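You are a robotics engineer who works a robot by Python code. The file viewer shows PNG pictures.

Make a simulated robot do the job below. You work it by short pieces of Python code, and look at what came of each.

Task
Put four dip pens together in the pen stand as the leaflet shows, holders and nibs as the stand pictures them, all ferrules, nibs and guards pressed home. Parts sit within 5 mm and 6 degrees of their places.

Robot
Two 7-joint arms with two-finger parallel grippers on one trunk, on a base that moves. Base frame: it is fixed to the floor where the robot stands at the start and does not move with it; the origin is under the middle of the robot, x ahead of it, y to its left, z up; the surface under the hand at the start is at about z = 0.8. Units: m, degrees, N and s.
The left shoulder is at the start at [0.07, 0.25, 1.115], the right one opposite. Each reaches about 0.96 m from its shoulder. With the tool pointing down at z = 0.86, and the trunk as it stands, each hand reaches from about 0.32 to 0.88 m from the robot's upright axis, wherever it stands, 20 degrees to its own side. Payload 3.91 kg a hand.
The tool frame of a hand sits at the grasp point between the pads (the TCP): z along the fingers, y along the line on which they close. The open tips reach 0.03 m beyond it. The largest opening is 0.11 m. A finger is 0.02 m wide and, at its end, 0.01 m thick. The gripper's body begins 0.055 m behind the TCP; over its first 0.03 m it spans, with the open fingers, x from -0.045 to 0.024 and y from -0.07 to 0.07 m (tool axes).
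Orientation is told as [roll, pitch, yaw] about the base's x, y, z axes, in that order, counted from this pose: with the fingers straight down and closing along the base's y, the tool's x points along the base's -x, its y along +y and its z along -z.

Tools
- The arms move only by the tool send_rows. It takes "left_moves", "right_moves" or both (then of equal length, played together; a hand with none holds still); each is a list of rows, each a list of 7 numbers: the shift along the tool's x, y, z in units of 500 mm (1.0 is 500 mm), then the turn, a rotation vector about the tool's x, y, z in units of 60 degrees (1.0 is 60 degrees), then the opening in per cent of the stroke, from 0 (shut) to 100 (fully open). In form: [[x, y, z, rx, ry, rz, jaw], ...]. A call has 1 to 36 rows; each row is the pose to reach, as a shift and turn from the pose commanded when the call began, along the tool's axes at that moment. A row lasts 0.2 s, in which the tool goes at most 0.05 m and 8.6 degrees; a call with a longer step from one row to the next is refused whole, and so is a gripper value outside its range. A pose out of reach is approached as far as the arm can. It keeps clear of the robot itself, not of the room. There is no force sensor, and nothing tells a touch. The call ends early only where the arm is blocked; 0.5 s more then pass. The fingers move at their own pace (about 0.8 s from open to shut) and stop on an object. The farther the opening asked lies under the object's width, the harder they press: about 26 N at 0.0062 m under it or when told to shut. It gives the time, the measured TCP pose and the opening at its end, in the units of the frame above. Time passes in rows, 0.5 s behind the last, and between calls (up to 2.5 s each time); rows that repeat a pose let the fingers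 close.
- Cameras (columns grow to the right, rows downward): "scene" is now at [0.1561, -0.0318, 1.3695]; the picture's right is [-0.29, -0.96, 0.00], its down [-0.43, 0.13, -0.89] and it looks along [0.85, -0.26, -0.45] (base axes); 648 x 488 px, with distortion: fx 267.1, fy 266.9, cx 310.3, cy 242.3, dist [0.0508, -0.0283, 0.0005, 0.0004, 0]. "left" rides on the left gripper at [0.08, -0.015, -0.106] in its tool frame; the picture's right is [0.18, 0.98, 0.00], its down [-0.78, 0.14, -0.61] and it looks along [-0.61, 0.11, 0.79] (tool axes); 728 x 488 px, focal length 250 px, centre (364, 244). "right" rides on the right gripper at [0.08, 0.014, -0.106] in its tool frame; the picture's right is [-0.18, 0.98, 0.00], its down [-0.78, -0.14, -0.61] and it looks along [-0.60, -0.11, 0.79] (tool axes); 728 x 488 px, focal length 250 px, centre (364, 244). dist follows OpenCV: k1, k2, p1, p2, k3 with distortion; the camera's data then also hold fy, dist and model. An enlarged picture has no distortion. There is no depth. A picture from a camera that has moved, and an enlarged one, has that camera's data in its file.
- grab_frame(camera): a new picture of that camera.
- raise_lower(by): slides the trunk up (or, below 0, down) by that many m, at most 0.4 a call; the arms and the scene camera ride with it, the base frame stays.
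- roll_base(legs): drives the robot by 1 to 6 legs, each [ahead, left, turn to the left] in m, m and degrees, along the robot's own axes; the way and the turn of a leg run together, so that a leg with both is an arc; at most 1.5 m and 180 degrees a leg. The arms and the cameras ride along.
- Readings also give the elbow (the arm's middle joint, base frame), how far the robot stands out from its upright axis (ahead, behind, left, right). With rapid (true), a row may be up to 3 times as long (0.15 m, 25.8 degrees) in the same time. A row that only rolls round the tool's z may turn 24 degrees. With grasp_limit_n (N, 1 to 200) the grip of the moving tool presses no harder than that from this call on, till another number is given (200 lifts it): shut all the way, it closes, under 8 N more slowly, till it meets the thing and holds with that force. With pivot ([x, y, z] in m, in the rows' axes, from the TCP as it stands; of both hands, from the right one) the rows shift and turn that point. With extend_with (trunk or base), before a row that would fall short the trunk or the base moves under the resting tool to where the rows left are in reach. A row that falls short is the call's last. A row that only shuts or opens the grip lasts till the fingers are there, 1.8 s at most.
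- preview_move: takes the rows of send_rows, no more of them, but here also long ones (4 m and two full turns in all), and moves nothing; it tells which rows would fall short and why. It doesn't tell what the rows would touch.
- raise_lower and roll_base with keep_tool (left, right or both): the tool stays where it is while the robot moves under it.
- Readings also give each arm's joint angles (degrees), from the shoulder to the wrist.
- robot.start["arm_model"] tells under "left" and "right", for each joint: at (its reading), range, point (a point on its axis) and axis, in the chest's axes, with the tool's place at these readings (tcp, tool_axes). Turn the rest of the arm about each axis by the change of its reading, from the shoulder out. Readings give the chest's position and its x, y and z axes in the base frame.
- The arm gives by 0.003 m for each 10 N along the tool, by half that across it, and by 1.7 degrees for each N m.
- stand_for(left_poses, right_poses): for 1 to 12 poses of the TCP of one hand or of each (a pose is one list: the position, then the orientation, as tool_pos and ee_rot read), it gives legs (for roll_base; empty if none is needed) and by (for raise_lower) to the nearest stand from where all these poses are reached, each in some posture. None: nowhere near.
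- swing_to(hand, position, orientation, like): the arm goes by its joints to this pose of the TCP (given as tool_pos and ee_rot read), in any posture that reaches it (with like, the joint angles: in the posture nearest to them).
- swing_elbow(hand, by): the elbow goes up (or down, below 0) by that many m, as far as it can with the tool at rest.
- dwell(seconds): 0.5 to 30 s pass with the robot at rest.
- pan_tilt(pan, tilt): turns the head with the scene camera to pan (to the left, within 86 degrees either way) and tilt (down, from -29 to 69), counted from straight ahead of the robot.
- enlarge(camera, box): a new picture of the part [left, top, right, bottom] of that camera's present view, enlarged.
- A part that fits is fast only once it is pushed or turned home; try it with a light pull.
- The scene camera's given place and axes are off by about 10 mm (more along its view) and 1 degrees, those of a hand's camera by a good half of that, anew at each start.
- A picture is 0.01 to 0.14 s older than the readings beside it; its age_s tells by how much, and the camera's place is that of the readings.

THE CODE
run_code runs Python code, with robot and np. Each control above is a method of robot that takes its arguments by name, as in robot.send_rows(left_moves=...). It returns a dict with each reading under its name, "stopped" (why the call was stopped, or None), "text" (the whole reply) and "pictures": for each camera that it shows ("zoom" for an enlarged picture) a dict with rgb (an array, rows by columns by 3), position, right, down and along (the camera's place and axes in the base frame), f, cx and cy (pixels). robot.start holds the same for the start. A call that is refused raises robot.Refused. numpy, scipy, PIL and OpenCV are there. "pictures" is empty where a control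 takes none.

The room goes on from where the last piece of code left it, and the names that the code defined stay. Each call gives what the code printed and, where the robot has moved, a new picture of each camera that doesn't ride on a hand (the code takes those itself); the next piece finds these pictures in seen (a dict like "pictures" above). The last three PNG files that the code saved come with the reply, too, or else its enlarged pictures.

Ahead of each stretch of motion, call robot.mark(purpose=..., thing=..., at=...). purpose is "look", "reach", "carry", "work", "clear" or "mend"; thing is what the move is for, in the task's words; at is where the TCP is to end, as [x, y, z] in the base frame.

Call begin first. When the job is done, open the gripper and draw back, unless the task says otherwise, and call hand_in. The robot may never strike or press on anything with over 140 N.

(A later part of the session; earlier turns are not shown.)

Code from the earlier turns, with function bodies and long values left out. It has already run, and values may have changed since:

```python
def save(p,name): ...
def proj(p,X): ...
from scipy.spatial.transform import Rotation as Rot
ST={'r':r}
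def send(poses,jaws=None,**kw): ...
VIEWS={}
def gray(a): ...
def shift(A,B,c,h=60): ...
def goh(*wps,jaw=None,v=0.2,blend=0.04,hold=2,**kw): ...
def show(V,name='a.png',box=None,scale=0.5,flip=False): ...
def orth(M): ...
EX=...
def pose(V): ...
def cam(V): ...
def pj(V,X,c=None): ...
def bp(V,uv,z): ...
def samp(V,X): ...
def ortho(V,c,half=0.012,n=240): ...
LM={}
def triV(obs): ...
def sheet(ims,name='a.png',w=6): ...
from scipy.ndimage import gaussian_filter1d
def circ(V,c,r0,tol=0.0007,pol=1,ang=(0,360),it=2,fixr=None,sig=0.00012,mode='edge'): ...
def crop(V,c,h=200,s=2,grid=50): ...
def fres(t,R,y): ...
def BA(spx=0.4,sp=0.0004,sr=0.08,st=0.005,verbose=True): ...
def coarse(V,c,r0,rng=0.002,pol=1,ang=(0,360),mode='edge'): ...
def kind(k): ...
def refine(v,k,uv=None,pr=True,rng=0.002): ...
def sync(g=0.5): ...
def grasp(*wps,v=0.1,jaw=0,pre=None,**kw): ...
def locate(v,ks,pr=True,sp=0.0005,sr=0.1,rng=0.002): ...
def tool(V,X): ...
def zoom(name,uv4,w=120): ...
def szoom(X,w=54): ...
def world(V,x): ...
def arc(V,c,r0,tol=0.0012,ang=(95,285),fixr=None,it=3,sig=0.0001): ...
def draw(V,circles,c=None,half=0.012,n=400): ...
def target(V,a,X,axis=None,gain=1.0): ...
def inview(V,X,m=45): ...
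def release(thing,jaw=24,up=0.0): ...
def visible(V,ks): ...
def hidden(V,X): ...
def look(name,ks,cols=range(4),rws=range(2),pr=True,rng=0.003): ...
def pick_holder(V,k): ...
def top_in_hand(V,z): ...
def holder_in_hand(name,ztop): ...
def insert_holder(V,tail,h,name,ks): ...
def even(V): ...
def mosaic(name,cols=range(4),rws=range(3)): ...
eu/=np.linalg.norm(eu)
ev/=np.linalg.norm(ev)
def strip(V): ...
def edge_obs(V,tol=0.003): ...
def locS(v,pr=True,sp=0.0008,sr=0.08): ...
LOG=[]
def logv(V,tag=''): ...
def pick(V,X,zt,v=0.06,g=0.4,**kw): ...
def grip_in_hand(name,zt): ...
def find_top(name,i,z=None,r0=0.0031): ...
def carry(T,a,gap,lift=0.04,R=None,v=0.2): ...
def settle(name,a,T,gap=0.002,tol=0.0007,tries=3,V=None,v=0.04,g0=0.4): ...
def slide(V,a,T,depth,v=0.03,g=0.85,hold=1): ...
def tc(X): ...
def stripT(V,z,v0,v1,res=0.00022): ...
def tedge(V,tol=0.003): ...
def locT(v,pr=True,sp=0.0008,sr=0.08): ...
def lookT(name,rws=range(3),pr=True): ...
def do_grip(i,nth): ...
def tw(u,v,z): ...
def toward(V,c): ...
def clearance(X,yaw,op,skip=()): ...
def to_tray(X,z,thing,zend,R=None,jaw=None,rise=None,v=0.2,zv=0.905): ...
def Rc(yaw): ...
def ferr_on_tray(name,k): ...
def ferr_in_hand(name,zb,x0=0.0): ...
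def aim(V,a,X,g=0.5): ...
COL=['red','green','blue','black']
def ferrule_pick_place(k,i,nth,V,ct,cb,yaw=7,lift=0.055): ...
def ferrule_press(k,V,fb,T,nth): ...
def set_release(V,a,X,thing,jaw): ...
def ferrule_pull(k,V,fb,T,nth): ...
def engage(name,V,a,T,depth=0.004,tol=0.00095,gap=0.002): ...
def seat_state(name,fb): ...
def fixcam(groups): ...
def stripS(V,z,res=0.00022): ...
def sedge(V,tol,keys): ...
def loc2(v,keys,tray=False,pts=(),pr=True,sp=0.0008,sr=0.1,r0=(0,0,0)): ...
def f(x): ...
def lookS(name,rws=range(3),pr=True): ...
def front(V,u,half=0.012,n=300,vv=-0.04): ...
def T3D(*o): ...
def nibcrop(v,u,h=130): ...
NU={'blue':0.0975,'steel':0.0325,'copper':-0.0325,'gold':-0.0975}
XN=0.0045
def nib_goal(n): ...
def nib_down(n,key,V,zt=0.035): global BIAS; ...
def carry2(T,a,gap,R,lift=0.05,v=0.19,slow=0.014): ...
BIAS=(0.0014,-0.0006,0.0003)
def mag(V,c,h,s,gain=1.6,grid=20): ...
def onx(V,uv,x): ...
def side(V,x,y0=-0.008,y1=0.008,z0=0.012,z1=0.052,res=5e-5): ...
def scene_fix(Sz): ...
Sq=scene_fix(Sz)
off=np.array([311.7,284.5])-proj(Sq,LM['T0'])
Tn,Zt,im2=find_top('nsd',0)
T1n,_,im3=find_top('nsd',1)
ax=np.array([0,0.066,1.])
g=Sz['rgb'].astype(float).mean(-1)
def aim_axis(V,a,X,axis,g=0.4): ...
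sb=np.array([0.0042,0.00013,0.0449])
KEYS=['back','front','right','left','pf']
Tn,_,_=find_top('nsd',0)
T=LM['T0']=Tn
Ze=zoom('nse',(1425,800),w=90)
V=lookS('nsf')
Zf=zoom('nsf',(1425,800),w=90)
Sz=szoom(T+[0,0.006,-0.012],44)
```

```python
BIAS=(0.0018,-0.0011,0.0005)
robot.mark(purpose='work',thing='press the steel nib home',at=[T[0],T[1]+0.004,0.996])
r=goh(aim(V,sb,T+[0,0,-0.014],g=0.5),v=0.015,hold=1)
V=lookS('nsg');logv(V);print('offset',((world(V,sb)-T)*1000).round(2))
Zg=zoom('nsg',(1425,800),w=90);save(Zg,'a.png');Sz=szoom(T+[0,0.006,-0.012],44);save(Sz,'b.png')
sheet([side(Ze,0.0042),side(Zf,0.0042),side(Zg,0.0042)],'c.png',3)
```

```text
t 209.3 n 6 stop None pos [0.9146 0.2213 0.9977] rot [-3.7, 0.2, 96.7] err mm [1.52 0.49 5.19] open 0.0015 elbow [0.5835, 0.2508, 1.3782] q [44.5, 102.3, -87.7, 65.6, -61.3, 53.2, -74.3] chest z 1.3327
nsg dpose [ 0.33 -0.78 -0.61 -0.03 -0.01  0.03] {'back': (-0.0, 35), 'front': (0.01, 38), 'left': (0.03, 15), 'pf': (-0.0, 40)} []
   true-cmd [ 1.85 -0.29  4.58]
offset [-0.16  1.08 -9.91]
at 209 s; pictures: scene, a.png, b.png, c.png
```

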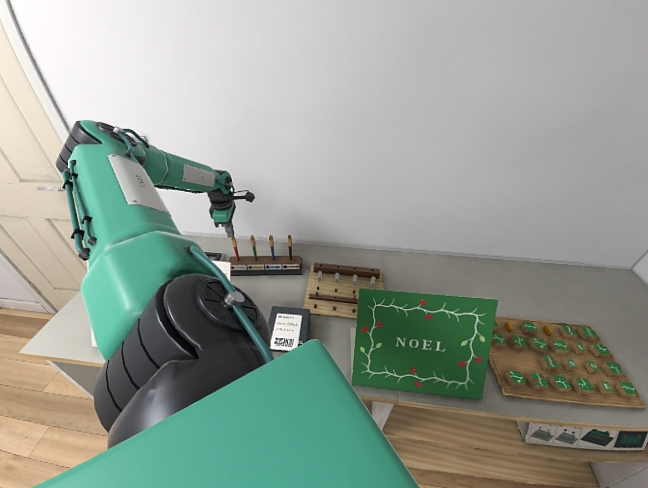

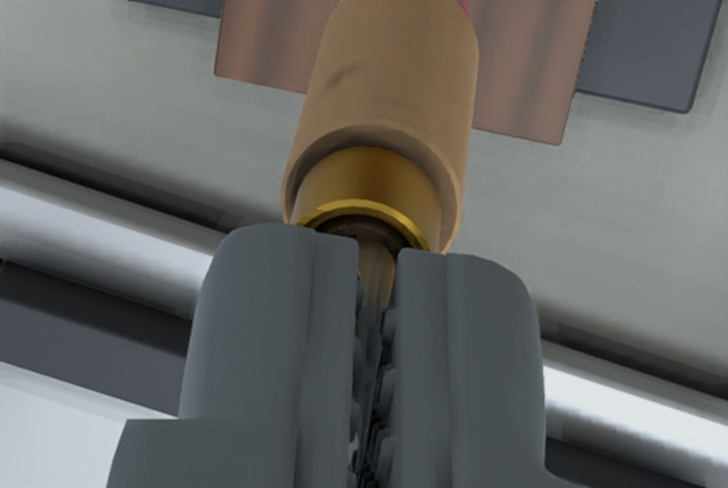

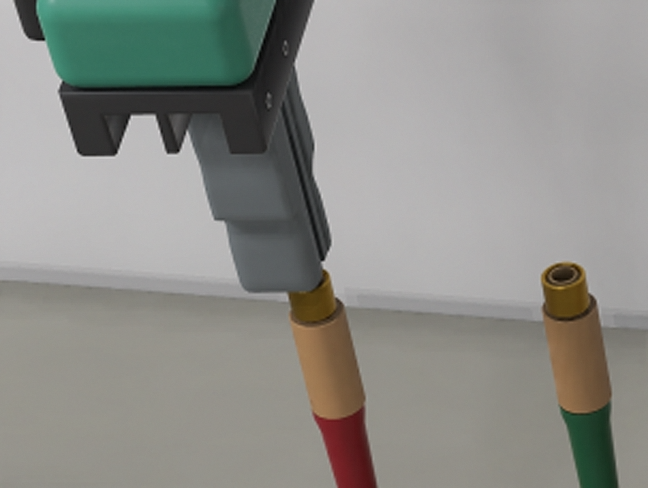

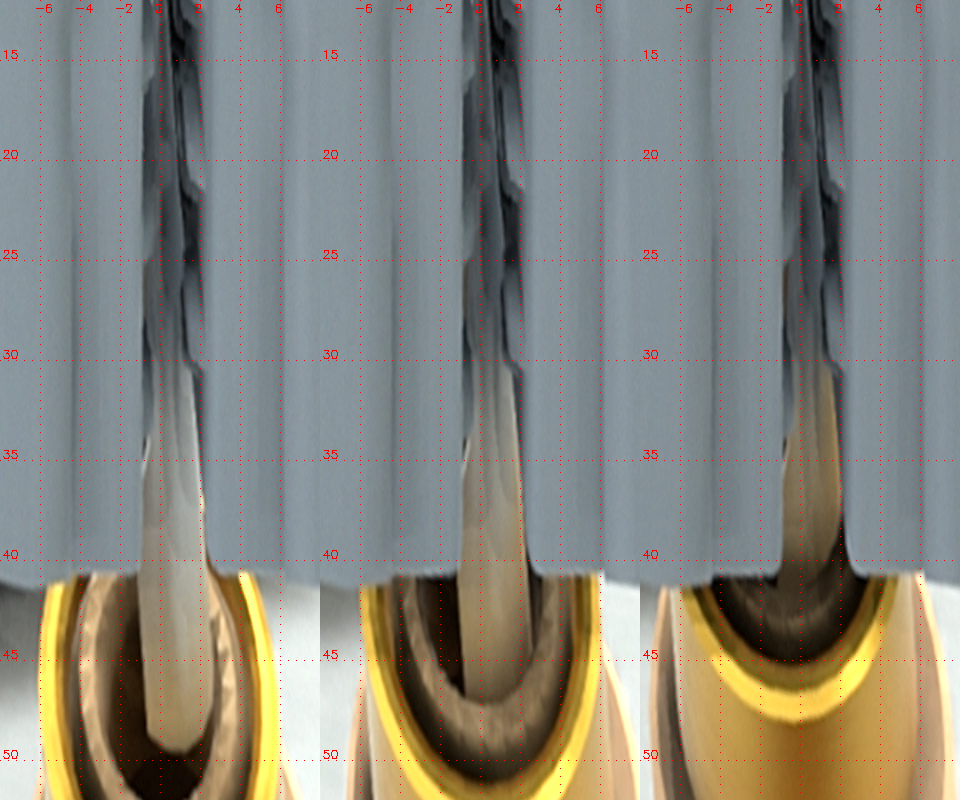

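```python
def pen_in_tool(name,sb,zguess):
    "height of the ferrule's top ring in the tool frame, from its front outline"
    Z_=zoom(name,(1425,800),w=90);c0=world(Z_,[sb[0],sb[1],zguess+0.0103]);a=toward(Z_,c0)
    cb,_,e=arc(Z_,world(Z_,[sb[0],sb[1],zguess])+[0,0,-0.0425],0.00746,tol=0.002,ang=(a-60,a+60),fixr=0.00746,it=4)
    return Z_,tool(Z_,cb),e
r=goh((ST['cp']+[0,-0.0004,-0.003],ST['cR']),v=0.01,hold=1)
V=lookS('nsh');logv(V);print('offset',((world(V,sb)-T)*1000).round(2))
Zh=zoom('nsh',(1425,800),w=90)
robot.mark(purpose='work',thing='light pull on the steel nib',at=[T[0],T[1]+0.004,1.0])
r=goh(aim(V,sb,T+[0,0,-0.0068],g=0.0),v=0.025,hold=0)
V=lookS('nsi');logv(V);print('offset',((world(V,sb)-T)*1000).round(2))
Zi=zoom('nsi',(1425,800),w=90);save(Zi,'a.png');Sz=szoom(T+[0,0.006,-0.012],44);save(Sz,'b.png')
sheet([side(Z_,0.0042,z0=0.02,z1=0.06) for Z_ in (Zg,Zh,Zi)],'c.png',3)
```

```text
t 210.1 n 3 stop None pos [0.9137 0.2202 0.9965] rot [-4.1, 0.3, 96.9] err mm [ 0.62 -0.21  6.99] open 0.0015 elbow [0.5872, 0.253, 1.38] q [44.4, 102.4, -87.7, 65.9, -61.3, 52.7, -74.0] chest z 1.3331
nsh dpose [ 0.29 -0.42  0.32 -0.05  0.04 -0.05] {'back': (0.0, 36), 'front': (0.0, 38), 'left': (0.04, 14), 'pf': (-0.0, 40)} []
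   true-cmd [ 0.91 -0.62  7.32]
offset [ -0.81   0.3  -10.15]
t 211.1 n 3 stop None pos [0.9143 0.2201 0.9996] rot [-3.7, 0.4, 96.9] err mm [ 1.3  -0.48 -0.07] open 0.0015 elbow [0.5826, 0.2562, 1.3829] q [44.3, 102.9, -87.0, 66.4, -61.7, 53.5, -73.8] chest z 1.3314
nsi dpose [ 0.19  0.21  0.53  0.    0.04 -0.14] {'back': (-0.0, 36), 'front': (0.01, 38), 'left': (-0.01, 14), 'pf': (-0.0, 40)} []
   true-cmd [ 1.48 -0.28  0.46]
offset [-0.63  0.74 -6.86]
at 211 s; pictures: scene, a.png, b.png, c.png
```

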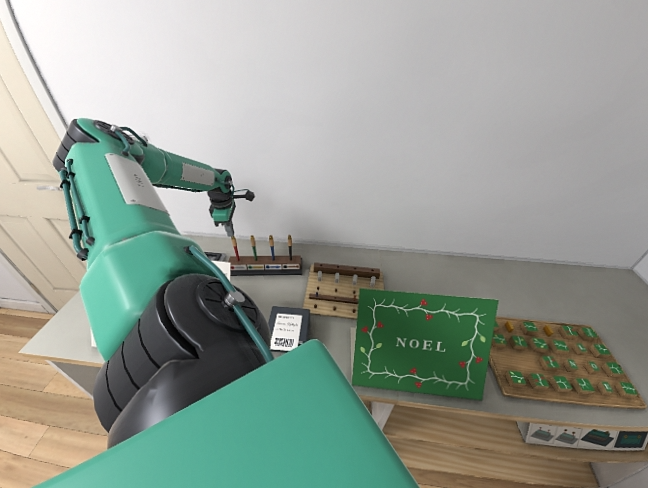

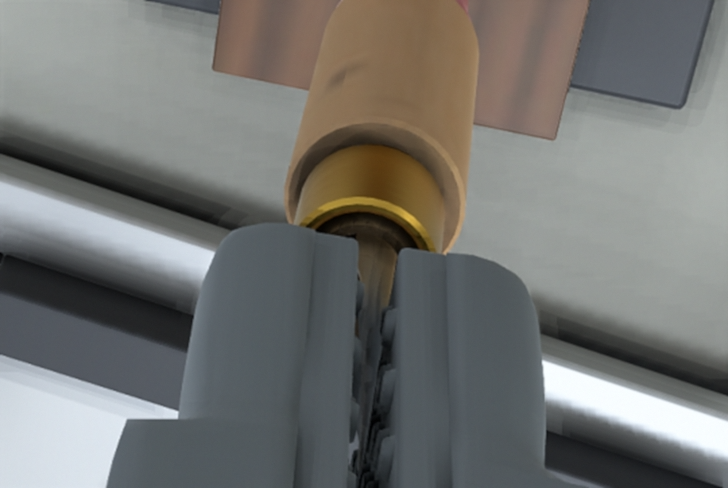

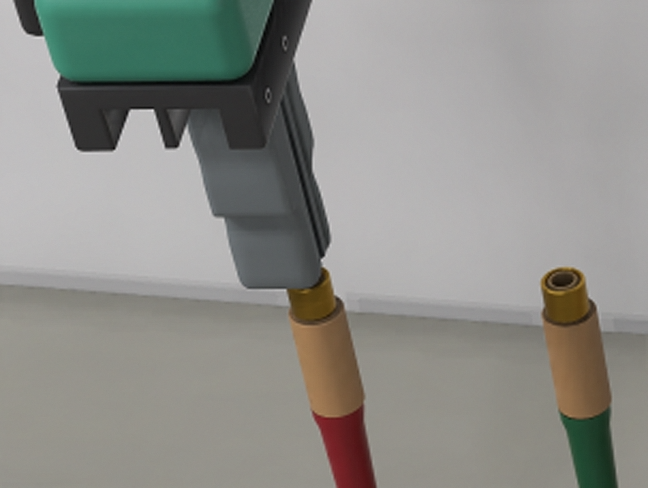

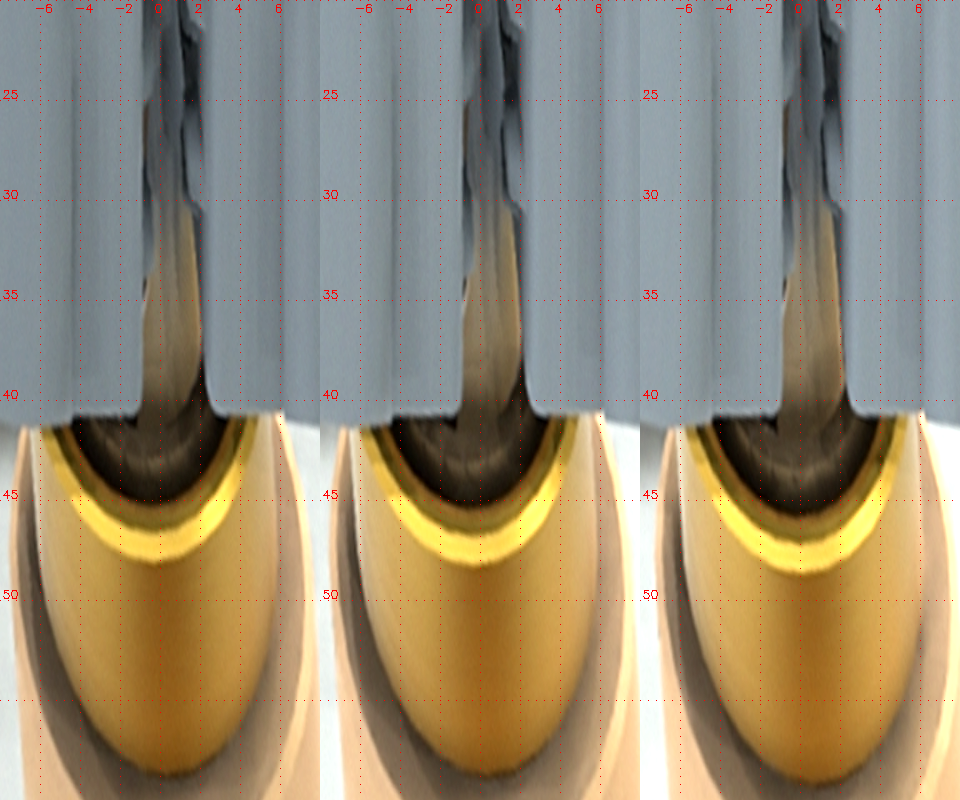

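```python
QN=Rot.from_euler('x',3.8,degrees=True).as_matrix()
def Rn(yaw): return Rc(yaw)@QN
set_release(V,sb,T+[0,0,-0.0097],'steel nib',13)
NA=np.array([XN,-0.00053,0.035])
def nib_goal(n): return tw(NU[n],-0.040,0.818)
def to_nib(n):
    tp=nib_goal(n)-Rn(87.8)@NA-np.array([0.0003,-0.0010,0])
    to_tray(tp,0.884,n+' nib',0.853,R=Rn(87.8),jaw=13,rise=1.042,zv=0.918)
to_nib('gold')
V=lookT('nga');logv(V);show(V);print(tool(V,nib_goal('gold'))*1000)
Zn=zoom('nga',pj(V,tw(NU['gold'],-0.04,0.83)),w=90);save(Zn,'b.png');print(pj(Zn,tw(NU['gold'],-0.0424,0.8459)),pj(Zn,nib_goal('gold')))
save(szoom(T+[0,-0.02,-0.012],54),'c.png')
```

```text
t 212.1 n 3 stop None pos [0.9153 0.2222 0.9972] rot [-3.7, 0.4, 96.8] err mm [1.89 1.78 0.4 ] open 0.0146 elbow [0.5851, 0.2496, 1.3812] q [44.2, 102.6, -87.2, 66.0, -61.5, 53.4, -74.0] chest z 1.3315
t 217.0 n 24 stop None pos [ 0.7827 -0.2919  0.884 ] rot [-3.5, 0.1, 87.9] err mm [-0.03 -1.34  0.  ] open 0.0146 elbow [0.6587, 0.0435, 1.194] q [47.2, 59.7, -67.4, 82.4, -112.3, 71.2, -15.6] chest z 1.3383
nga dpose [ 0.64  0.48 -0.57  0.06 -0.04 -0.01] {'nb': (0.2, 5), 'nf': (0.08, 11), 'nr': (-0.63, 2), 'hf': (0.0, 19), 'tr': (0.01, 29), 'tf': (-0.0, 15)}
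   true-cmd [ 0.62 -0.85 -0.57]
[ 4.6174  1.5176 65.4681]
[381.3551 333.2093] [376.1867 186.0491]
at 217 s; pictures: scene, a.png, b.png, c.png
```

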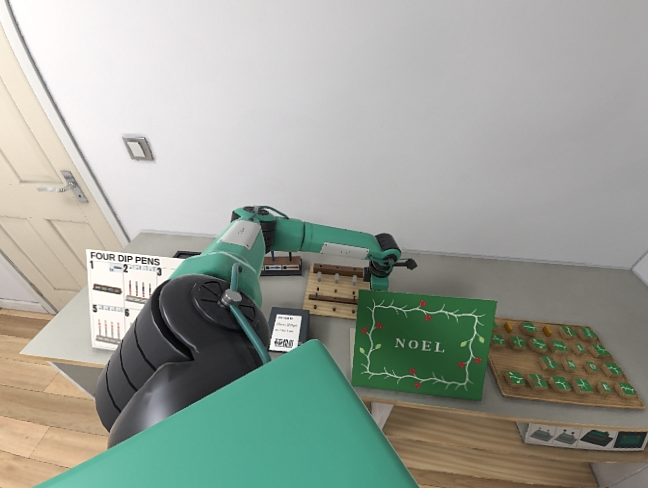

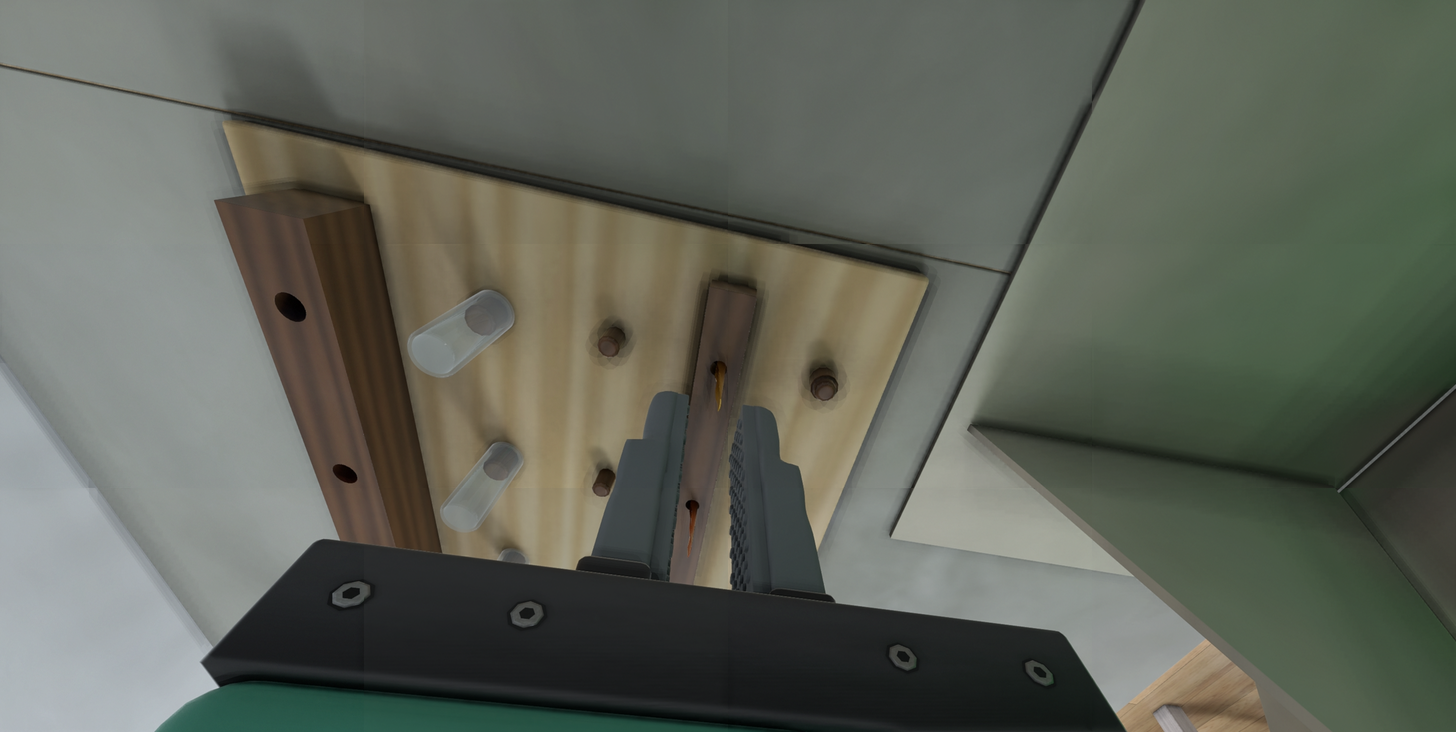

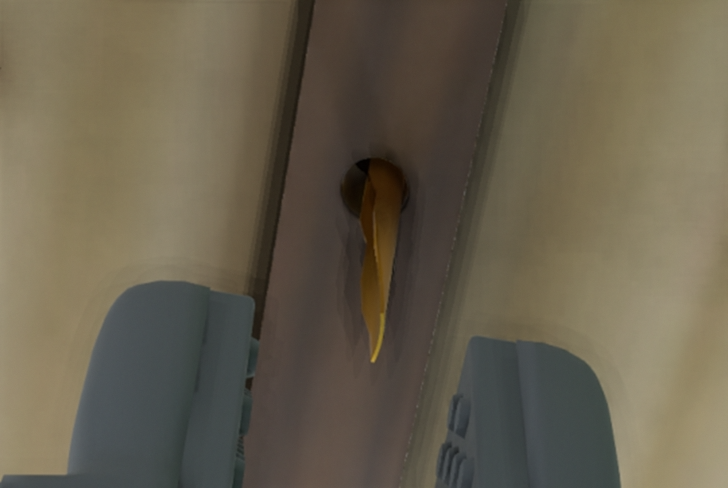

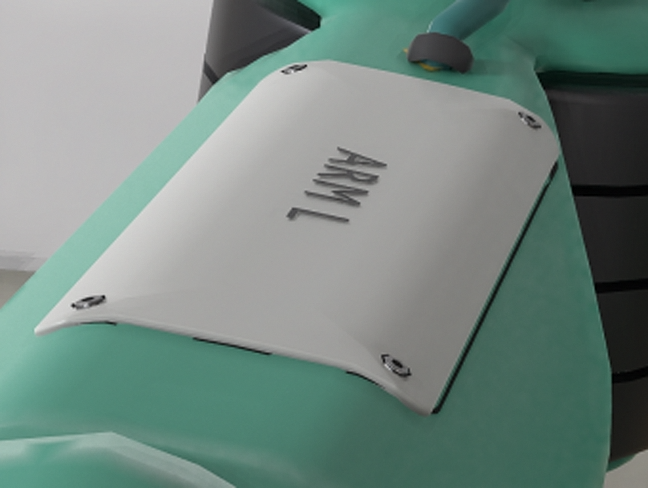

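```python
def nib_pick(n,key,V):
    global BIAS
    BIAS=(0.0004,-0.0009,0.0006)
    Xn=nib_goal(n);a=aim(V,NA,Xn,g=0.5)
    goh((a[0]+[0,0,0.02],a[1]),a,v=0.05,blend=0.01,hold=1)
    V=lookT(key+'b');logv(V);x=tool(V,Xn);print('goal in tool',(x*1000).round(2))
    if abs(x[1]-NA[1])>0.0012:
        goh(aim(V,NA,Xn,g=0.6),v=0.01,hold=0)
        V=lookT(key+'b');logv(V);x=tool(V,Xn);print('goal in tool',(x*1000).round(2))
    Zb=zoom(key+'b',(1425,790),w=90)
    c,rr,e=arc(Zb,Xn,0.0031,tol=0.0006,ang=(-150,90),fixr=0.0031);print('hole seen',((c-Xn)*1000).round(2),e)
    r=send([(ST['cp'],ST['cR'])],[0])
    V=lookT(key+'c');logv(V);x=tool(V,Xn);print('hole in tool',(x*1000).round(2))
    assert 0.0005<r['left_opening']<0.005
    return x,Zb,zoom(key+'c',(1425,820),w=90)
def nib_carry(n,key,i,x):
    global BIAS
    BIAS=(0.0018,-0.0008,0.0005)
    sb=x+np.array([0,0.00066,0.0099]);T=LM['T%d'%i]
    robot.mark(purpose='carry',thing='%s nib into the %s pen'%(n,COL[i]),at=[T[0],T[1]+0.004,0.997])
    carry2(T,sb,0.016,Rn(96.8))
    V=lookS(key+'d');logv(V)
    Tn,Zt,im=find_top(key+'d',i)
    Zd=zoom(key+'d',(1425,830),w=90);Sz=szoom(T+[0,0.006,-0.012],44)
    return V,sb,Tn,Zd,Sz,im
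CLEAR=0.985
x,Zb,Zc=nib_pick('gold','ng',VIEWS['nga'])
CLEAR=1.0
V,sb,Tn,Zd,Sz,im=nib_carry('gold','ng',1,x)
sheet([side(Zb,x[0]+0.0002),side(Zc,x[0]+0.0002),side(Zd,x[0]+0.0002)],'a.png',3);save(Zd,'b.png');save(Sz,'c.png')
```

```text
t 218.5 n 6 stop None pos [ 0.7839 -0.2906  0.8537] rot [-3.5, 0.1, 87.9] err mm [1.23 0.07 0.82] open 0.0146 elbow [0.6594, 0.0406, 1.1836] q [45.5, 57.8, -68.0, 79.2, -113.3, 68.3, -16.4] chest z 1.3383
ngb dpose [-0.4   0.33  0.12  0.04 -0.06  0.  ] {'nb': (0.22, 4), 'nf': (0.0, 8), 'nr': (-0.81, 0), 'hf': (0.0, 14), 'tr': (0.01, 29), 'tf': (0.0, 14)}
   true-cmd [0.83 0.4  0.94]
goal in tool [ 5.78 -0.19 35.91]
hole seen [0.1  0.64 0.  ] 0.02213392077277221
t 219.6 n 1 stop None pos [ 0.7838 -0.2908  0.8537] rot [-3.7, -0.1, 87.8] err mm [ 1.13 -0.13  0.82] open 0.0017 elbow [0.66, 0.0381, 1.1801] q [45.5, 57.8, -68.1, 79.3, -113.4, 68.3, -16.3] chest z 1.3383
ngc dpose [-0.48  0.3   0.13 -0.01 -0.06  0.04] {'nb': (0.12, 4), 'nr': (-0.78, 1), 'hf': (-0.0, 14), 'tr': (0.02, 30), 'tf': (0.0, 18)}
   true-cmd [0.65 0.17 0.95]
hole in tool [ 5.63 -0.24 35.91]
t 224.2 n 23 stop None pos [0.9228 0.1545 1.0224] rot [-3.7, -0.3, 96.6] err mm [ 1.43  0.36 -1.04] open 0.0017 elbow [0.5925, 0.2453, 1.383] q [41.1, 101.8, -75.8, 71.3, -70.6, 58.3, -63.2] chest z 1.3328
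ngd dpose [ 0.52  0.06  0.24 -0.05  0.1  -0.02] {'back': (-0.0, 42), 'front': (0.04, 44), 'pf': (-0.0, 51)} []
   true-cmd [ 1.95  0.42 -0.8 ]
T1 [0.9271 0.1483 0.9622] lean [ 0.57 -0.15] r 3.11 0.02
at 224 s; pictures: scene, a.png, b.png, c.png
```

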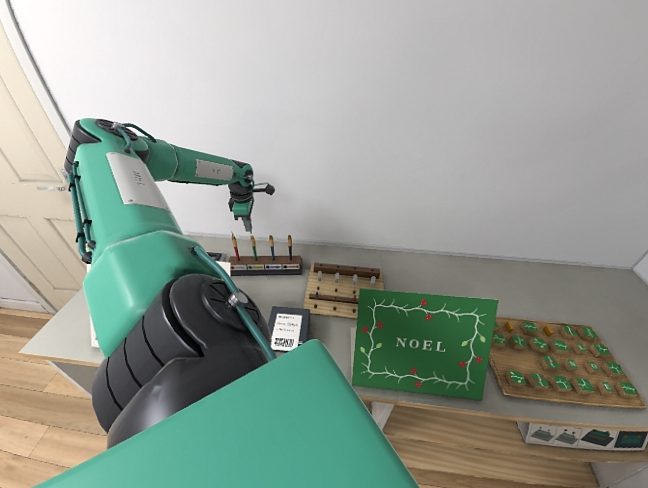

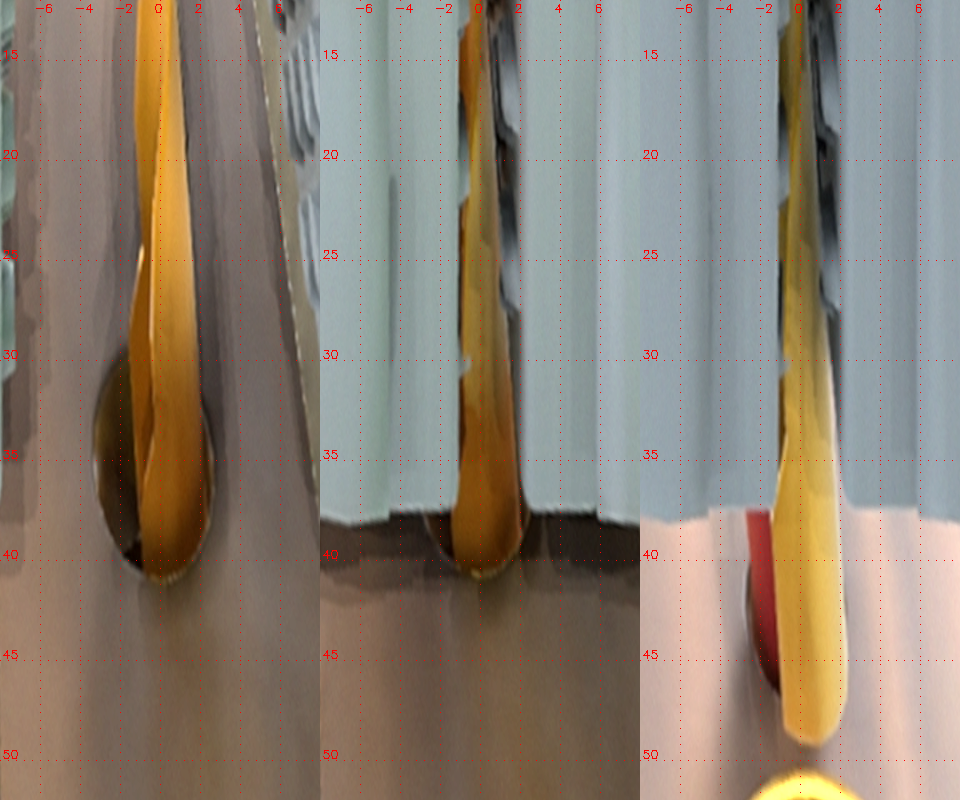

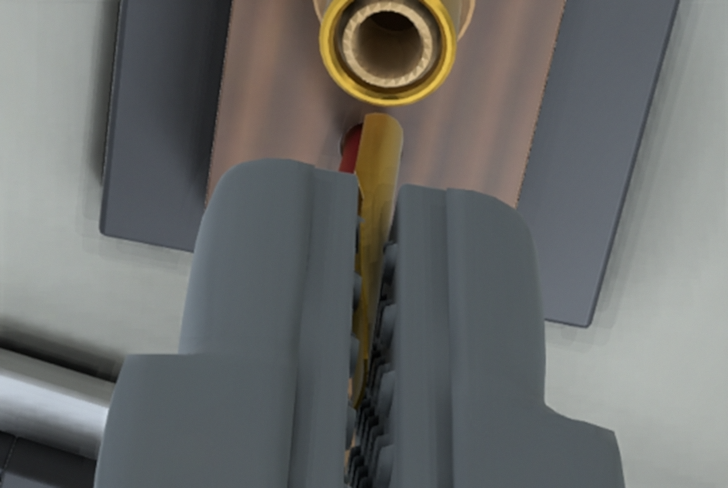

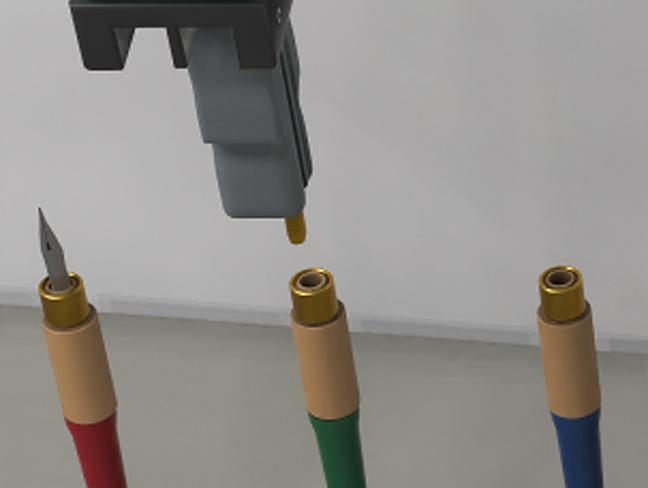

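```python
def sub(G,i): return i+0.5*(G[i-1]-G[i+1])/(G[i-1]-2*G[i]+G[i+1])
def nib_in_hand(Zd,x0,zb):
    x=x0
    for it in range(2):
        ys=np.arange(0.0005,0.0042,2e-5);zs=np.arange(zb-0.0085,zb-0.0012,0.0005);E=[]
        for z in zs:
            I=np.mean([samp(Zd,world(Zd,np.stack(np.broadcast_arrays(x,ys[None,:],z+o),-1)))[0] for o in(-0.0002,0,0.0002)],axis=0)
            G=np.linalg.norm(gaussian_filter1d(I,4,axis=0,order=1),axis=1)
            m=np.abs(ys-(0.0025+0.064*(z-0.045)))<0.0006;E.append(ys[np.argmax(G*m)])
        E=np.array(E);yb=np.median(E-0.064*(zs-zb))
        yc=yb-0.0025
        zz=np.arange(zb+0.001,zb+0.008,4e-5)
        I=np.mean([samp(Zd,world(Zd,np.stack(np.broadcast_arrays(x,yc+o,zz[None,:]),-1)))[0] for o in(0.0004,0.0007,0.001)],axis=0)
        G=np.linalg.norm(gaussian_filter1d(I,4,axis=0,order=1),axis=1)*(np.abs(zz-zb-0.0044)<0.0018);ze=zz[np.argmax(G)]
        C=EX['t'];xf=C[0]-(C[0]-x)*(zb-C[2])/(ze-C[2]);x=xf-0.0021
    print('nib end',(np.array([x,yc,zb])*1000).round(2),'spine',((E-0.064*(zs-zb))*1000).round(2))
    return np.array([x,yc,zb])
def scene_check(Sz,V,sb,T,ax=ax):
    Sq=scene_fix(Sz);g=Sz['rgb'].astype(np.float32)
    # find the ferrule's sides just under its top to anchor the picture
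    p0=proj(Sq,T);pf=proj(Sq,T+[0,0,-0.006]);gold=(g[...,0]+g[...,1])/2-g[...,2]
    def centre(p,hw,wid,F):
        v=int(p[1]);row=F[v-1:v+2].mean(0);G=gaussian_filter1d(row,1.0,order=1);u=int(p[0])
        cand=[(G[i]-G[j],i,j) for i in range(u-hw,u+hw) for j in range(i+int(wid*0.88),i+int(wid*1.12)+1)]
        _,i,j=max(cand);return (sub(G,i)+sub(G,j))/2+0.5,sub(G,j)-sub(G,i)
    sc=Sq['f']/((T-Sq['position'])@Sq['along'])
    uf,wf=centre(pf,40,0.0117*sc,-g[...,2])
    pn=proj(Sq,world(V,sb-0.003*ax));pn[0]+=uf-pf[0]
    un,wn=centre(pn,18,0.005*sc,-g[...,2])
    print('scene: nib right of prediction by mm',round((un-pn[0])/sc*1000,2),'widths',round(wf/sc*1000,1),round(wn/sc*1000,1),'anchor',round(uf-pf[0],1))
    return (un-pn[0])/sc
sb=nib_in_hand(Zd,0.0053,x[2]+0.0099);print('offset',(world(V,sb)-Tn)*1000)
scene_check(Sz,V,sb,Tn)
sheet([mag(Sz,(303,255),60,6,1.3)],'a.png',1);print(proj(scene_fix(Sz),Tn),proj(scene_fix(Sz),world(V,sb)))
```

```text
nib end [ 6.52 -0.04 45.81] spine [2.24 2.25 2.48 2.49 2.48 2.46 2.47 2.44 2.43 2.44 2.44 2.45 2.46 2.47 2.46]
offset [-0.2019  0.3676 14.6886]
scene: nib right of prediction by mm -1.13 widths 12.2 5.2 anchor -1.0
[311.872  280.5664] [302.8668 238.2764]
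at 224 s; pictures: a.png
```

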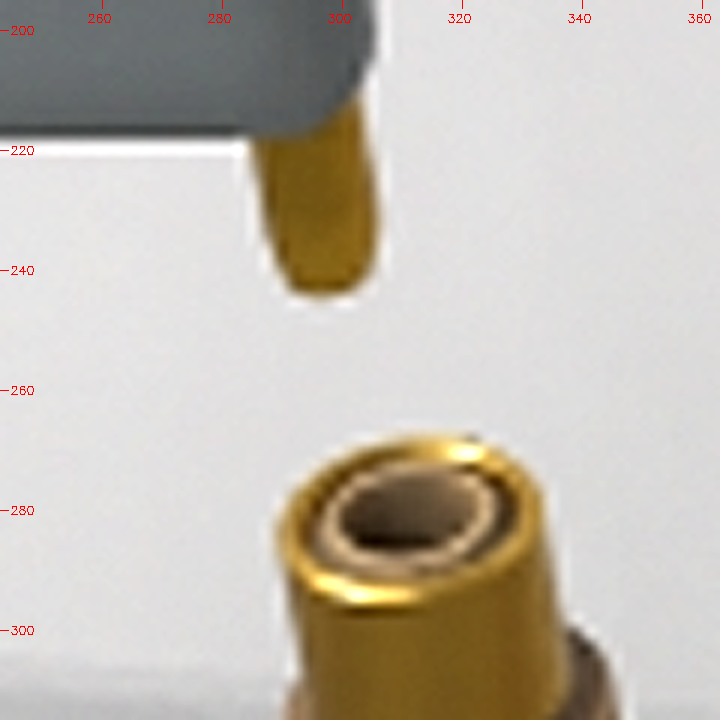

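```python
def nib_in_hand(Zd,x0,zb):
    x=x0;C=EX['t']
    for it in range(2):
        ys=np.arange(0.0005,0.0042,2e-5);zs=np.arange(zb-0.0075,zb-0.0012,0.0005);E=[]
        for z in zs:
            I=np.mean([samp(Zd,world(Zd,np.stack(np.broadcast_arrays(x,ys[None,:],z+o),-1)))[0] for o in(-0.0002,0,0.0002)],axis=0)
            G=np.linalg.norm(gaussian_filter1d(I,4,axis=0,order=1),axis=1)
            m=np.abs(ys-(0.0025+0.064*(z-0.045)))<0.0006;E.append(ys[np.argmax(G*m)])
        E=np.array(E);yb=np.median(E-0.064*(zs-zb));yc=yb-0.0025
        zz=np.arange(zb+0.001,zb+0.008,4e-5)
        I=np.mean([samp(Zd,world(Zd,np.stack(np.broadcast_arrays(x,yc+o,zz[None,:]),-1)))[0] for o in(0.0004,0.0007,0.001)],axis=0)
        G=np.linalg.norm(gaussian_filter1d(I,4,axis=0,order=1),axis=1)*(np.abs(zz-zb-0.0044)<0.0009);ze=zz[np.argmax(G)]
        xf=C[0]-(C[0]-x)*(zb-C[2])/(ze-C[2]);x=xf-0.0021
    print('nib end',(np.array([x,yc,zb])*1000).round(2),'spine',((E-0.064*(zs-zb))*1000).round(2))
    return np.array([x,yc,zb])
sb=nib_in_hand(Zd,0.0053,x[2]+0.0099);print('offset',(world(V,sb)-Tn)*1000)
dx=scene_check(Sz,V,sb,Tn)
assert abs(dx)<0.0004
def lookS(name,rws=range(3),pr=True):
    V=mosaic(name,range(4),rws)
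    if abs(ST['r']['left_ee_rot'][2]-97)<25:
        loc2(name,KEYS,pr=pr)
        if PIN is not None: pin(name)
        return V
    return locS(name,pr=pr)
def pin(name):
    "the stand's long edges don't fix the place along the row: take that from the pen's cork grip"
    V=VIEWS[name];X=PIN['X'];a=toward(V,X);Z_=zoom(name,pj(V,X))
    c,_,e=arc(Z_,X,0.00746,tol=0.002,ang=(a-60,a+60),fixr=0.00746,it=4)
    if PIN.get('set'): PIN['X']=c;PIN['set']=False;print('   pin set',c,round(e,3))
    else:
        d=(X-c)@eu;V['p']=V['p']+d*eu;print('   pin shift',round(d*1000,2),'across',round((X-c)@ev*1000,2),round(e,3))
T=LM['T1']=Tn
PIN=dict(X=np.array([*(0.37*LM['h1']+0.63*T)[:2],0.9185]),set=True);pin('ngd')
V,ok=settle('nge',sb,T,V=V,gap=0.002,tol=0.0008,v=0.03)
Ze=zoom('ngd',(1425,800),w=90);save(Ze,'a.png');Sz=szoom(T+[0,0.006,-0.012],44);save(Sz,'b.png')
```

```text
nib end [ 5.33 -0.02 45.81] spine [2.3  2.27 2.28 2.5  2.51 2.5  2.49 2.52 2.48 2.45 2.46 2.47 2.48]
offset [-0.3584  1.5508 14.6928]
scene: nib right of prediction by mm 0.08 widths 12.2 5.2 anchor -1.0
   pin set [0.9274 0.1481 0.9185] 0.01
t 225.3 n 4 stop None pos [0.9222 0.1538 1.0099] rot [-3.7, -0.3, 96.6] err mm [ 0.38  0.48 -0.06] open 0.0017 elbow [0.5914, 0.2417, 1.3775] q [40.6, 100.8, -76.7, 70.8, -70.3, 56.8, -63.1] chest z 1.3328
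   pin shift -1.17 across 0.06 0.005
   true-cmd [ 1.02 -0.62 -0.9 ]
   offset [-0.81 -0.31  1.13]
t 226.2 n 2 stop None pos [0.9225 0.1534 1.0099] rot [-3.7, -0.3, 96.6] err mm [ 0.18 -0.3  -0.38] open 0.0017 elbow [0.5914, 0.2417, 1.3775] q [40.6, 100.7, -76.6, 70.5, -70.2, 56.9, -63.4] chest z 1.3328
   pin shift 0.21 across 0.07 0.01
   true-cmd [ 1.52  0.07 -0.31]
   offset [0.2  0.77 2.03]
at 226 s; pictures: scene, a.png, b.png
```

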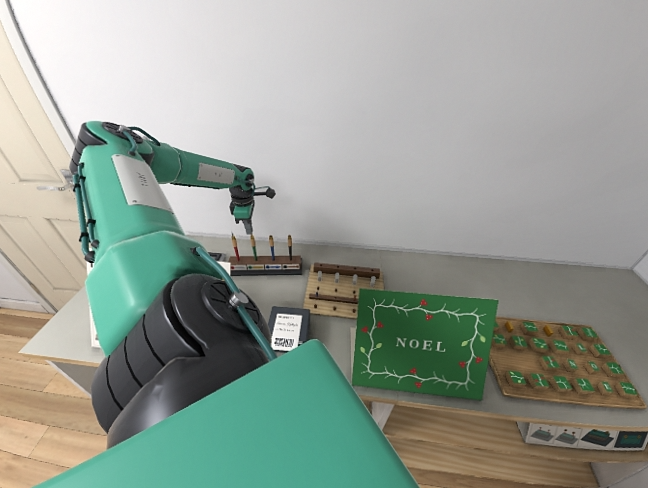

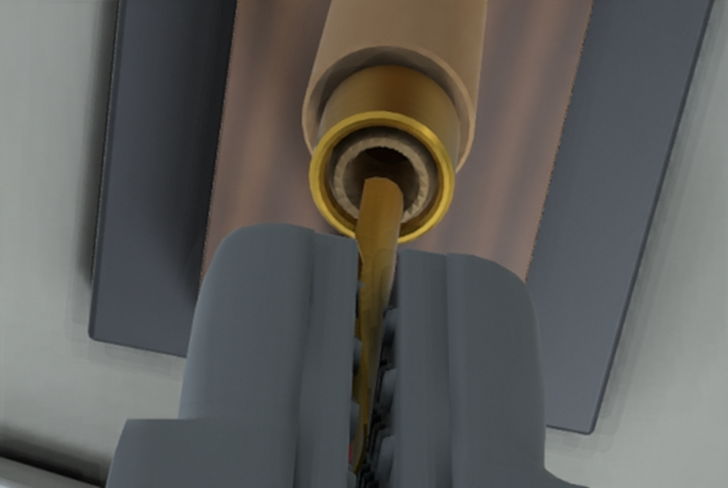

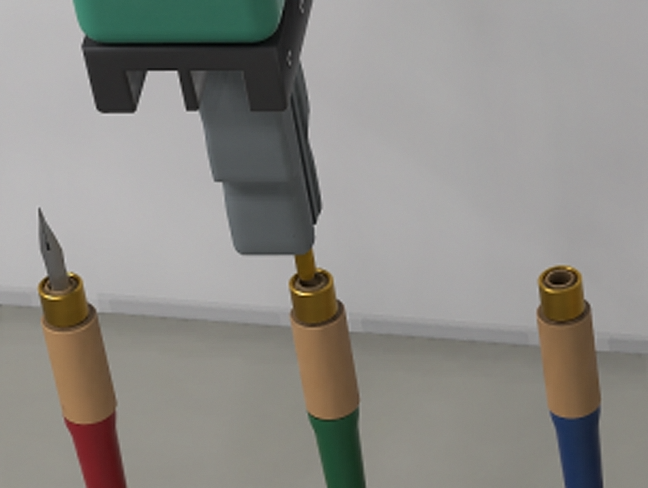

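```python
def local_bias(n):
    e=np.mean([l[2] for l in LOG[-n:]],axis=0)/1000;return tuple((n*e+1*np.array([0.0016,-0.0006,0.0003]))/(n+1))
def nib_start(key,V,sb,T,n=3):
    global BIAS
    BIAS=local_bias(n)
    slide(V,sb,T,0.0035,v=0.012,g=0.35)
    V=lookS(key+'f');logv(V);d=world(V,sb)-T;print('offset',(d*1000).round(2))
    return V,d,zoom(key+'f',(1425,800),w=90)
def nib_press(n,key,V,sb,T):
    robot.mark(purpose='work',thing='press the %s nib home'%n,at=[T[0],T[1]+0.004,0.996])
    goh(aim(V,sb,T+[0,0,-0.0162],g=0.3),v=0.018,hold=1)
    V=lookS(key+'g');logv(V);d=world(V,sb)-T;print('offset',(d*1000).round(2))
    Zg=zoom(key+'g',(1425,800),w=90)
    if d[2]>-0.0088: return V,[Zg]
    robot.mark(purpose='work',thing='light pull on the %s nib'%n,at=[T[0],T[1]+0.004,1.0])
    goh(aim(V,sb,T+[0,0,-0.0070],g=0.0),v=0.025,hold=0)
    V=lookS(key+'h');logv(V);print('offset',((world(V,sb)-T)*1000).round(2))
    return V,[Zg,zoom(key+'h',(1425,800),w=90)]
V,d,Zf=nib_start('ng',V,sb,T);ims=[Zf]
PIN=None
if d[2]<-0.0023:
    V,zz=nib_press('gold','ng',V,sb,T);ims+=zz
sheet([side(Z_,sb[0],z0=0.02,z1=0.06) for Z_ in ims],'a.png',3);save(szoom(T+[0,0.006,-0.012],44),'b.png')
```

```text
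t 227.7 n 4 stop None pos [0.9234 0.1524 1.0057] rot [-3.8, -0.3, 96.6] err mm [ 1.28 -0.69  0.87] open 0.0017 elbow [0.5961, 0.2428, 1.3766] q [40.4, 100.4, -76.9, 70.4, -70.1, 56.4, -63.3] chest z 1.3328
ngf dpose [ 0.14  0.02 -0.37 -0.04  0.11 -0.  ] {'back': (-0.0, 40), 'front': (0.04, 41), 'pf': (-0.0, 50)} []
   pin shift 0.49 across 0.19 0.007
   true-cmd [ 1.36 -0.19  0.5 ]
offset [-0.12 -0.09 -2.61]
t 229.1 n 6 stop None pos [0.9234 0.1524 0.9978] rot [-4.0, 0.0, 96.7] err mm [ 1.27 -0.78  5.91] open 0.0017 elbow [0.5995, 0.238, 1.3721] q [40.0, 99.7, -77.4, 69.9, -69.7, 55.2, -63.4] chest z 1.333
ngg dpose [-0.64 -0.08  0.25 -0.02  0.11 -0.02] {'back': (-0.0, 39), 'front': (0.0, 40), 'pf': (-0.0, 49)} []
   true-cmd [ 0.63 -0.86  6.17]
offset [-0.66 -0.87 -9.85]
t 230.2 n 3 stop None pos [0.9224 0.1528 1.0026] rot [-3.7, -0.2, 96.6] err mm [ 0.51 -0.57  1.27] open 0.0017 elbow [0.5973, 0.2382, 1.3762] q [40.0, 100.2, -76.8, 70.3, -69.9, 56.1, -63.4] chest z 1.3332
ngh dpose [ 0.9   0.11  0.2  -0.02  0.08  0.  ] {'back': (0.0, 39), 'front': (0.04, 41), 'pf': (-0.01, 49)} []
   true-cmd [ 1.4  -0.47  1.47]
offset [-0.35 -0.16 -5.14]
at 230 s; pictures: scene, a.png, b.png
```

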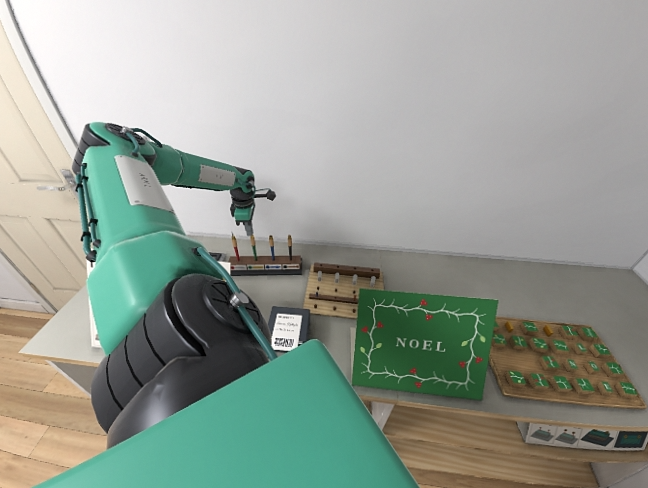

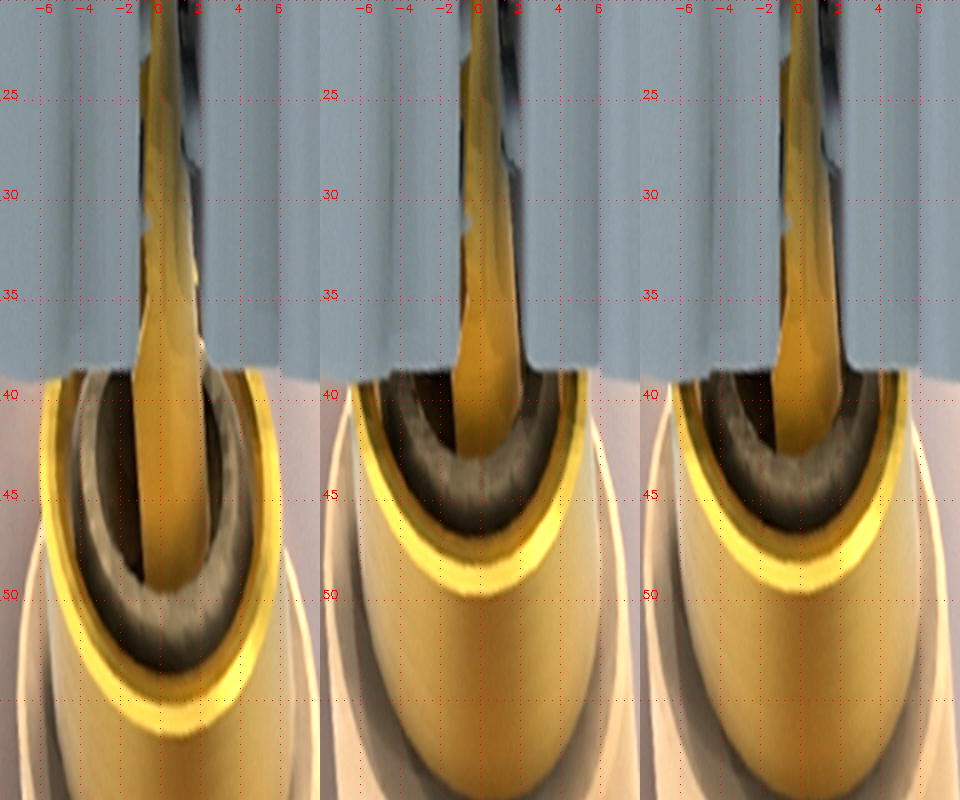

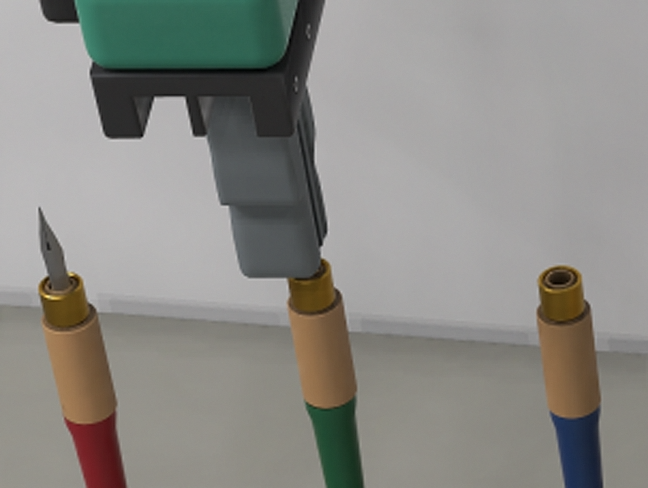

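```python
set_release(V,sb,T+[0,0,-0.0095],'gold nib',13)
to_nib('blue')
V=lookT('nba');logv(V);print(tool(V,nib_goal('blue'))*1000)
Zn=zoom('nba',pj(V,tw(NU['blue'],-0.04,0.83)),w=90)
c,rr,e=arc(Zn,nib_goal('blue'),0.0031,tol=0.0008,ang=(-150,90),fixr=0.0031);print('hole seen',((c-nib_goal('blue'))*1000).round(2),e)
assert np.linalg.norm(c-nib_goal('blue'))<0.0012
x,Zb,Zc=nib_pick('blue','nb',V)
V,sb,Tn,Zd,Sz,im=nib_carry('blue','nb',2,x)
sheet([side(Zb,x[0]),side(Zc,x[0]),side(Zd,x[0])],'a.png',3);save(Zd,'b.png');save(Sz,'c.png')
```

```text
t 231.1 n 3 stop None pos [0.9234 0.1513 0.9991] rot [-3.6, 0.1, 96.9] err mm [ 1.23 -2.03  0.81] open 0.0148 elbow [0.5961, 0.2389, 1.3742] q [39.9, 99.8, -77.1, 69.8, -69.3, 55.8, -63.5] chest z 1.3332
t 234.8 n 16 stop None pos [ 0.7905 -0.0964  0.8836] rot [-3.7, -0.1, 88.2] err mm [ 0.38 -0.7  -0.4 ] open 0.0148 elbow [0.6381, 0.1767, 1.2876] q [36.8, 83.0, -72.1, 94.2, -103.9, 54.2, -22.4] chest z 1.3372
nba dpose [-0.52 -0.24  0.17 -0.03 -0.05 -0.18] {'nb': (0.11, 15), 'nf': (0.07, 10), 'nl': (0.04, 3), 'hf': (0.03, 16), 'tl': (-0.0, 14), 'tf': (0.0, 22)}
   true-cmd [-0.14 -0.94 -0.23]
[ 4.6334  1.0385 65.835 ]
hole seen [-0.08  0.14  0.  ] 0.022474145470769757
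t 236.0 n 6 stop None pos [ 0.7922 -0.0965  0.8538] rot [-3.6, 0.0, 88.2] err mm [ 1.9  -0.67  1.09] open 0.0148 elbow [0.6415, 0.1661, 1.2681] q [35.2, 80.2, -72.8, 90.6, -104.7, 51.8, -22.8] chest z 1.3372
nbb dpose [-0.35  0.28 -0.12  0.01 -0.08 -0.16] {'nb': (0.09, 10), 'nf': (0.09, 8), 'nl': (0.01, 6), 'hf': (0.01, 15), 'tl': (-0.0, 14), 'tf': (0.0, 21)}
   true-cmd [ 1.55 -0.39  0.97]
goal in tool [ 5.05  0.87 35.7 ]
t 236.5 n 2 stop None pos [ 0.7913 -0.0959  0.8542] rot [-3.6, 0.1, 88.2] err mm [1.91 0.23 2.13] open 0.0148 elbow [0.6406, 0.1658, 1.2725] q [35.1, 80.3, -72.9, 90.8, -104.9, 51.6, -22.6] chest z 1.3372
nbb dpose [-0.55 -0.02 -0.89  0.06 -0.08 -0.15] {'nb': (0.12, 11), 'nf': (0.04, 14), 'nl': (0.05, 5), 'hf': (-0.0, 15), 'tl': (-0.04, 15), 'tf': (-0.0, 21)}
   true-cmd [1.36 0.21 1.23]
goal in tool [ 5.28 -0.25 35.4 ]
hole seen [0.04 0.27 0.  ] 0.01984539238887928
t 237.5 n 1 stop None pos [ 0.7913 -0.0964  0.8542] rot [-3.5, -0.1, 87.7] err mm [ 1.91 -0.27  2.13] open 0.0019 elbow [0.6427, 0.1674, 1.2681] q [35.2, 80.2, -72.9, 90.7, -104.8, 51.7, -23.2] chest z 1.3372
nbc dpose [-0.71 -0.06 -0.86 -0.02 -0.09 -0.14] {'nb': (0.12, 11), 'nf': (0.02, 14), 'hf': (0.01, 15), 'tl': (0.0, 16), 'tf': (0.04, 21)}
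   true-cmd [ 1.2  -0.33  1.26]
hole in tool [ 4.79 -0.49 35.43]
t 240.8 n 15 stop None pos [0.9325 0.0847 1.0212] rot [-3.7, 0.1, 96.9] err mm [ 2.99 -1.2  -1.74] open 0.0017 elbow [0.6062, 0.2272, 1.358] q [42.6, 96.7, -70.0, 72.7, -78.5, 62.8, -54.3] chest z 1.3345
nbd dpose [ 0.    1.46  0.46  0.07  0.17 -0.04] {'back': (-0.0, 41), 'front': (0.03, 41), 'right': (0.01, 24), 'pf': (-0.02, 48)} []
   true-cmd [ 2.99  0.27 -1.28]
T2 [0.9349 0.081  0.9622] lean [ 0.24 -0.02] r 3.12 0.021
at 241 s; pictures: scene, a.png, b.png, c.png
```

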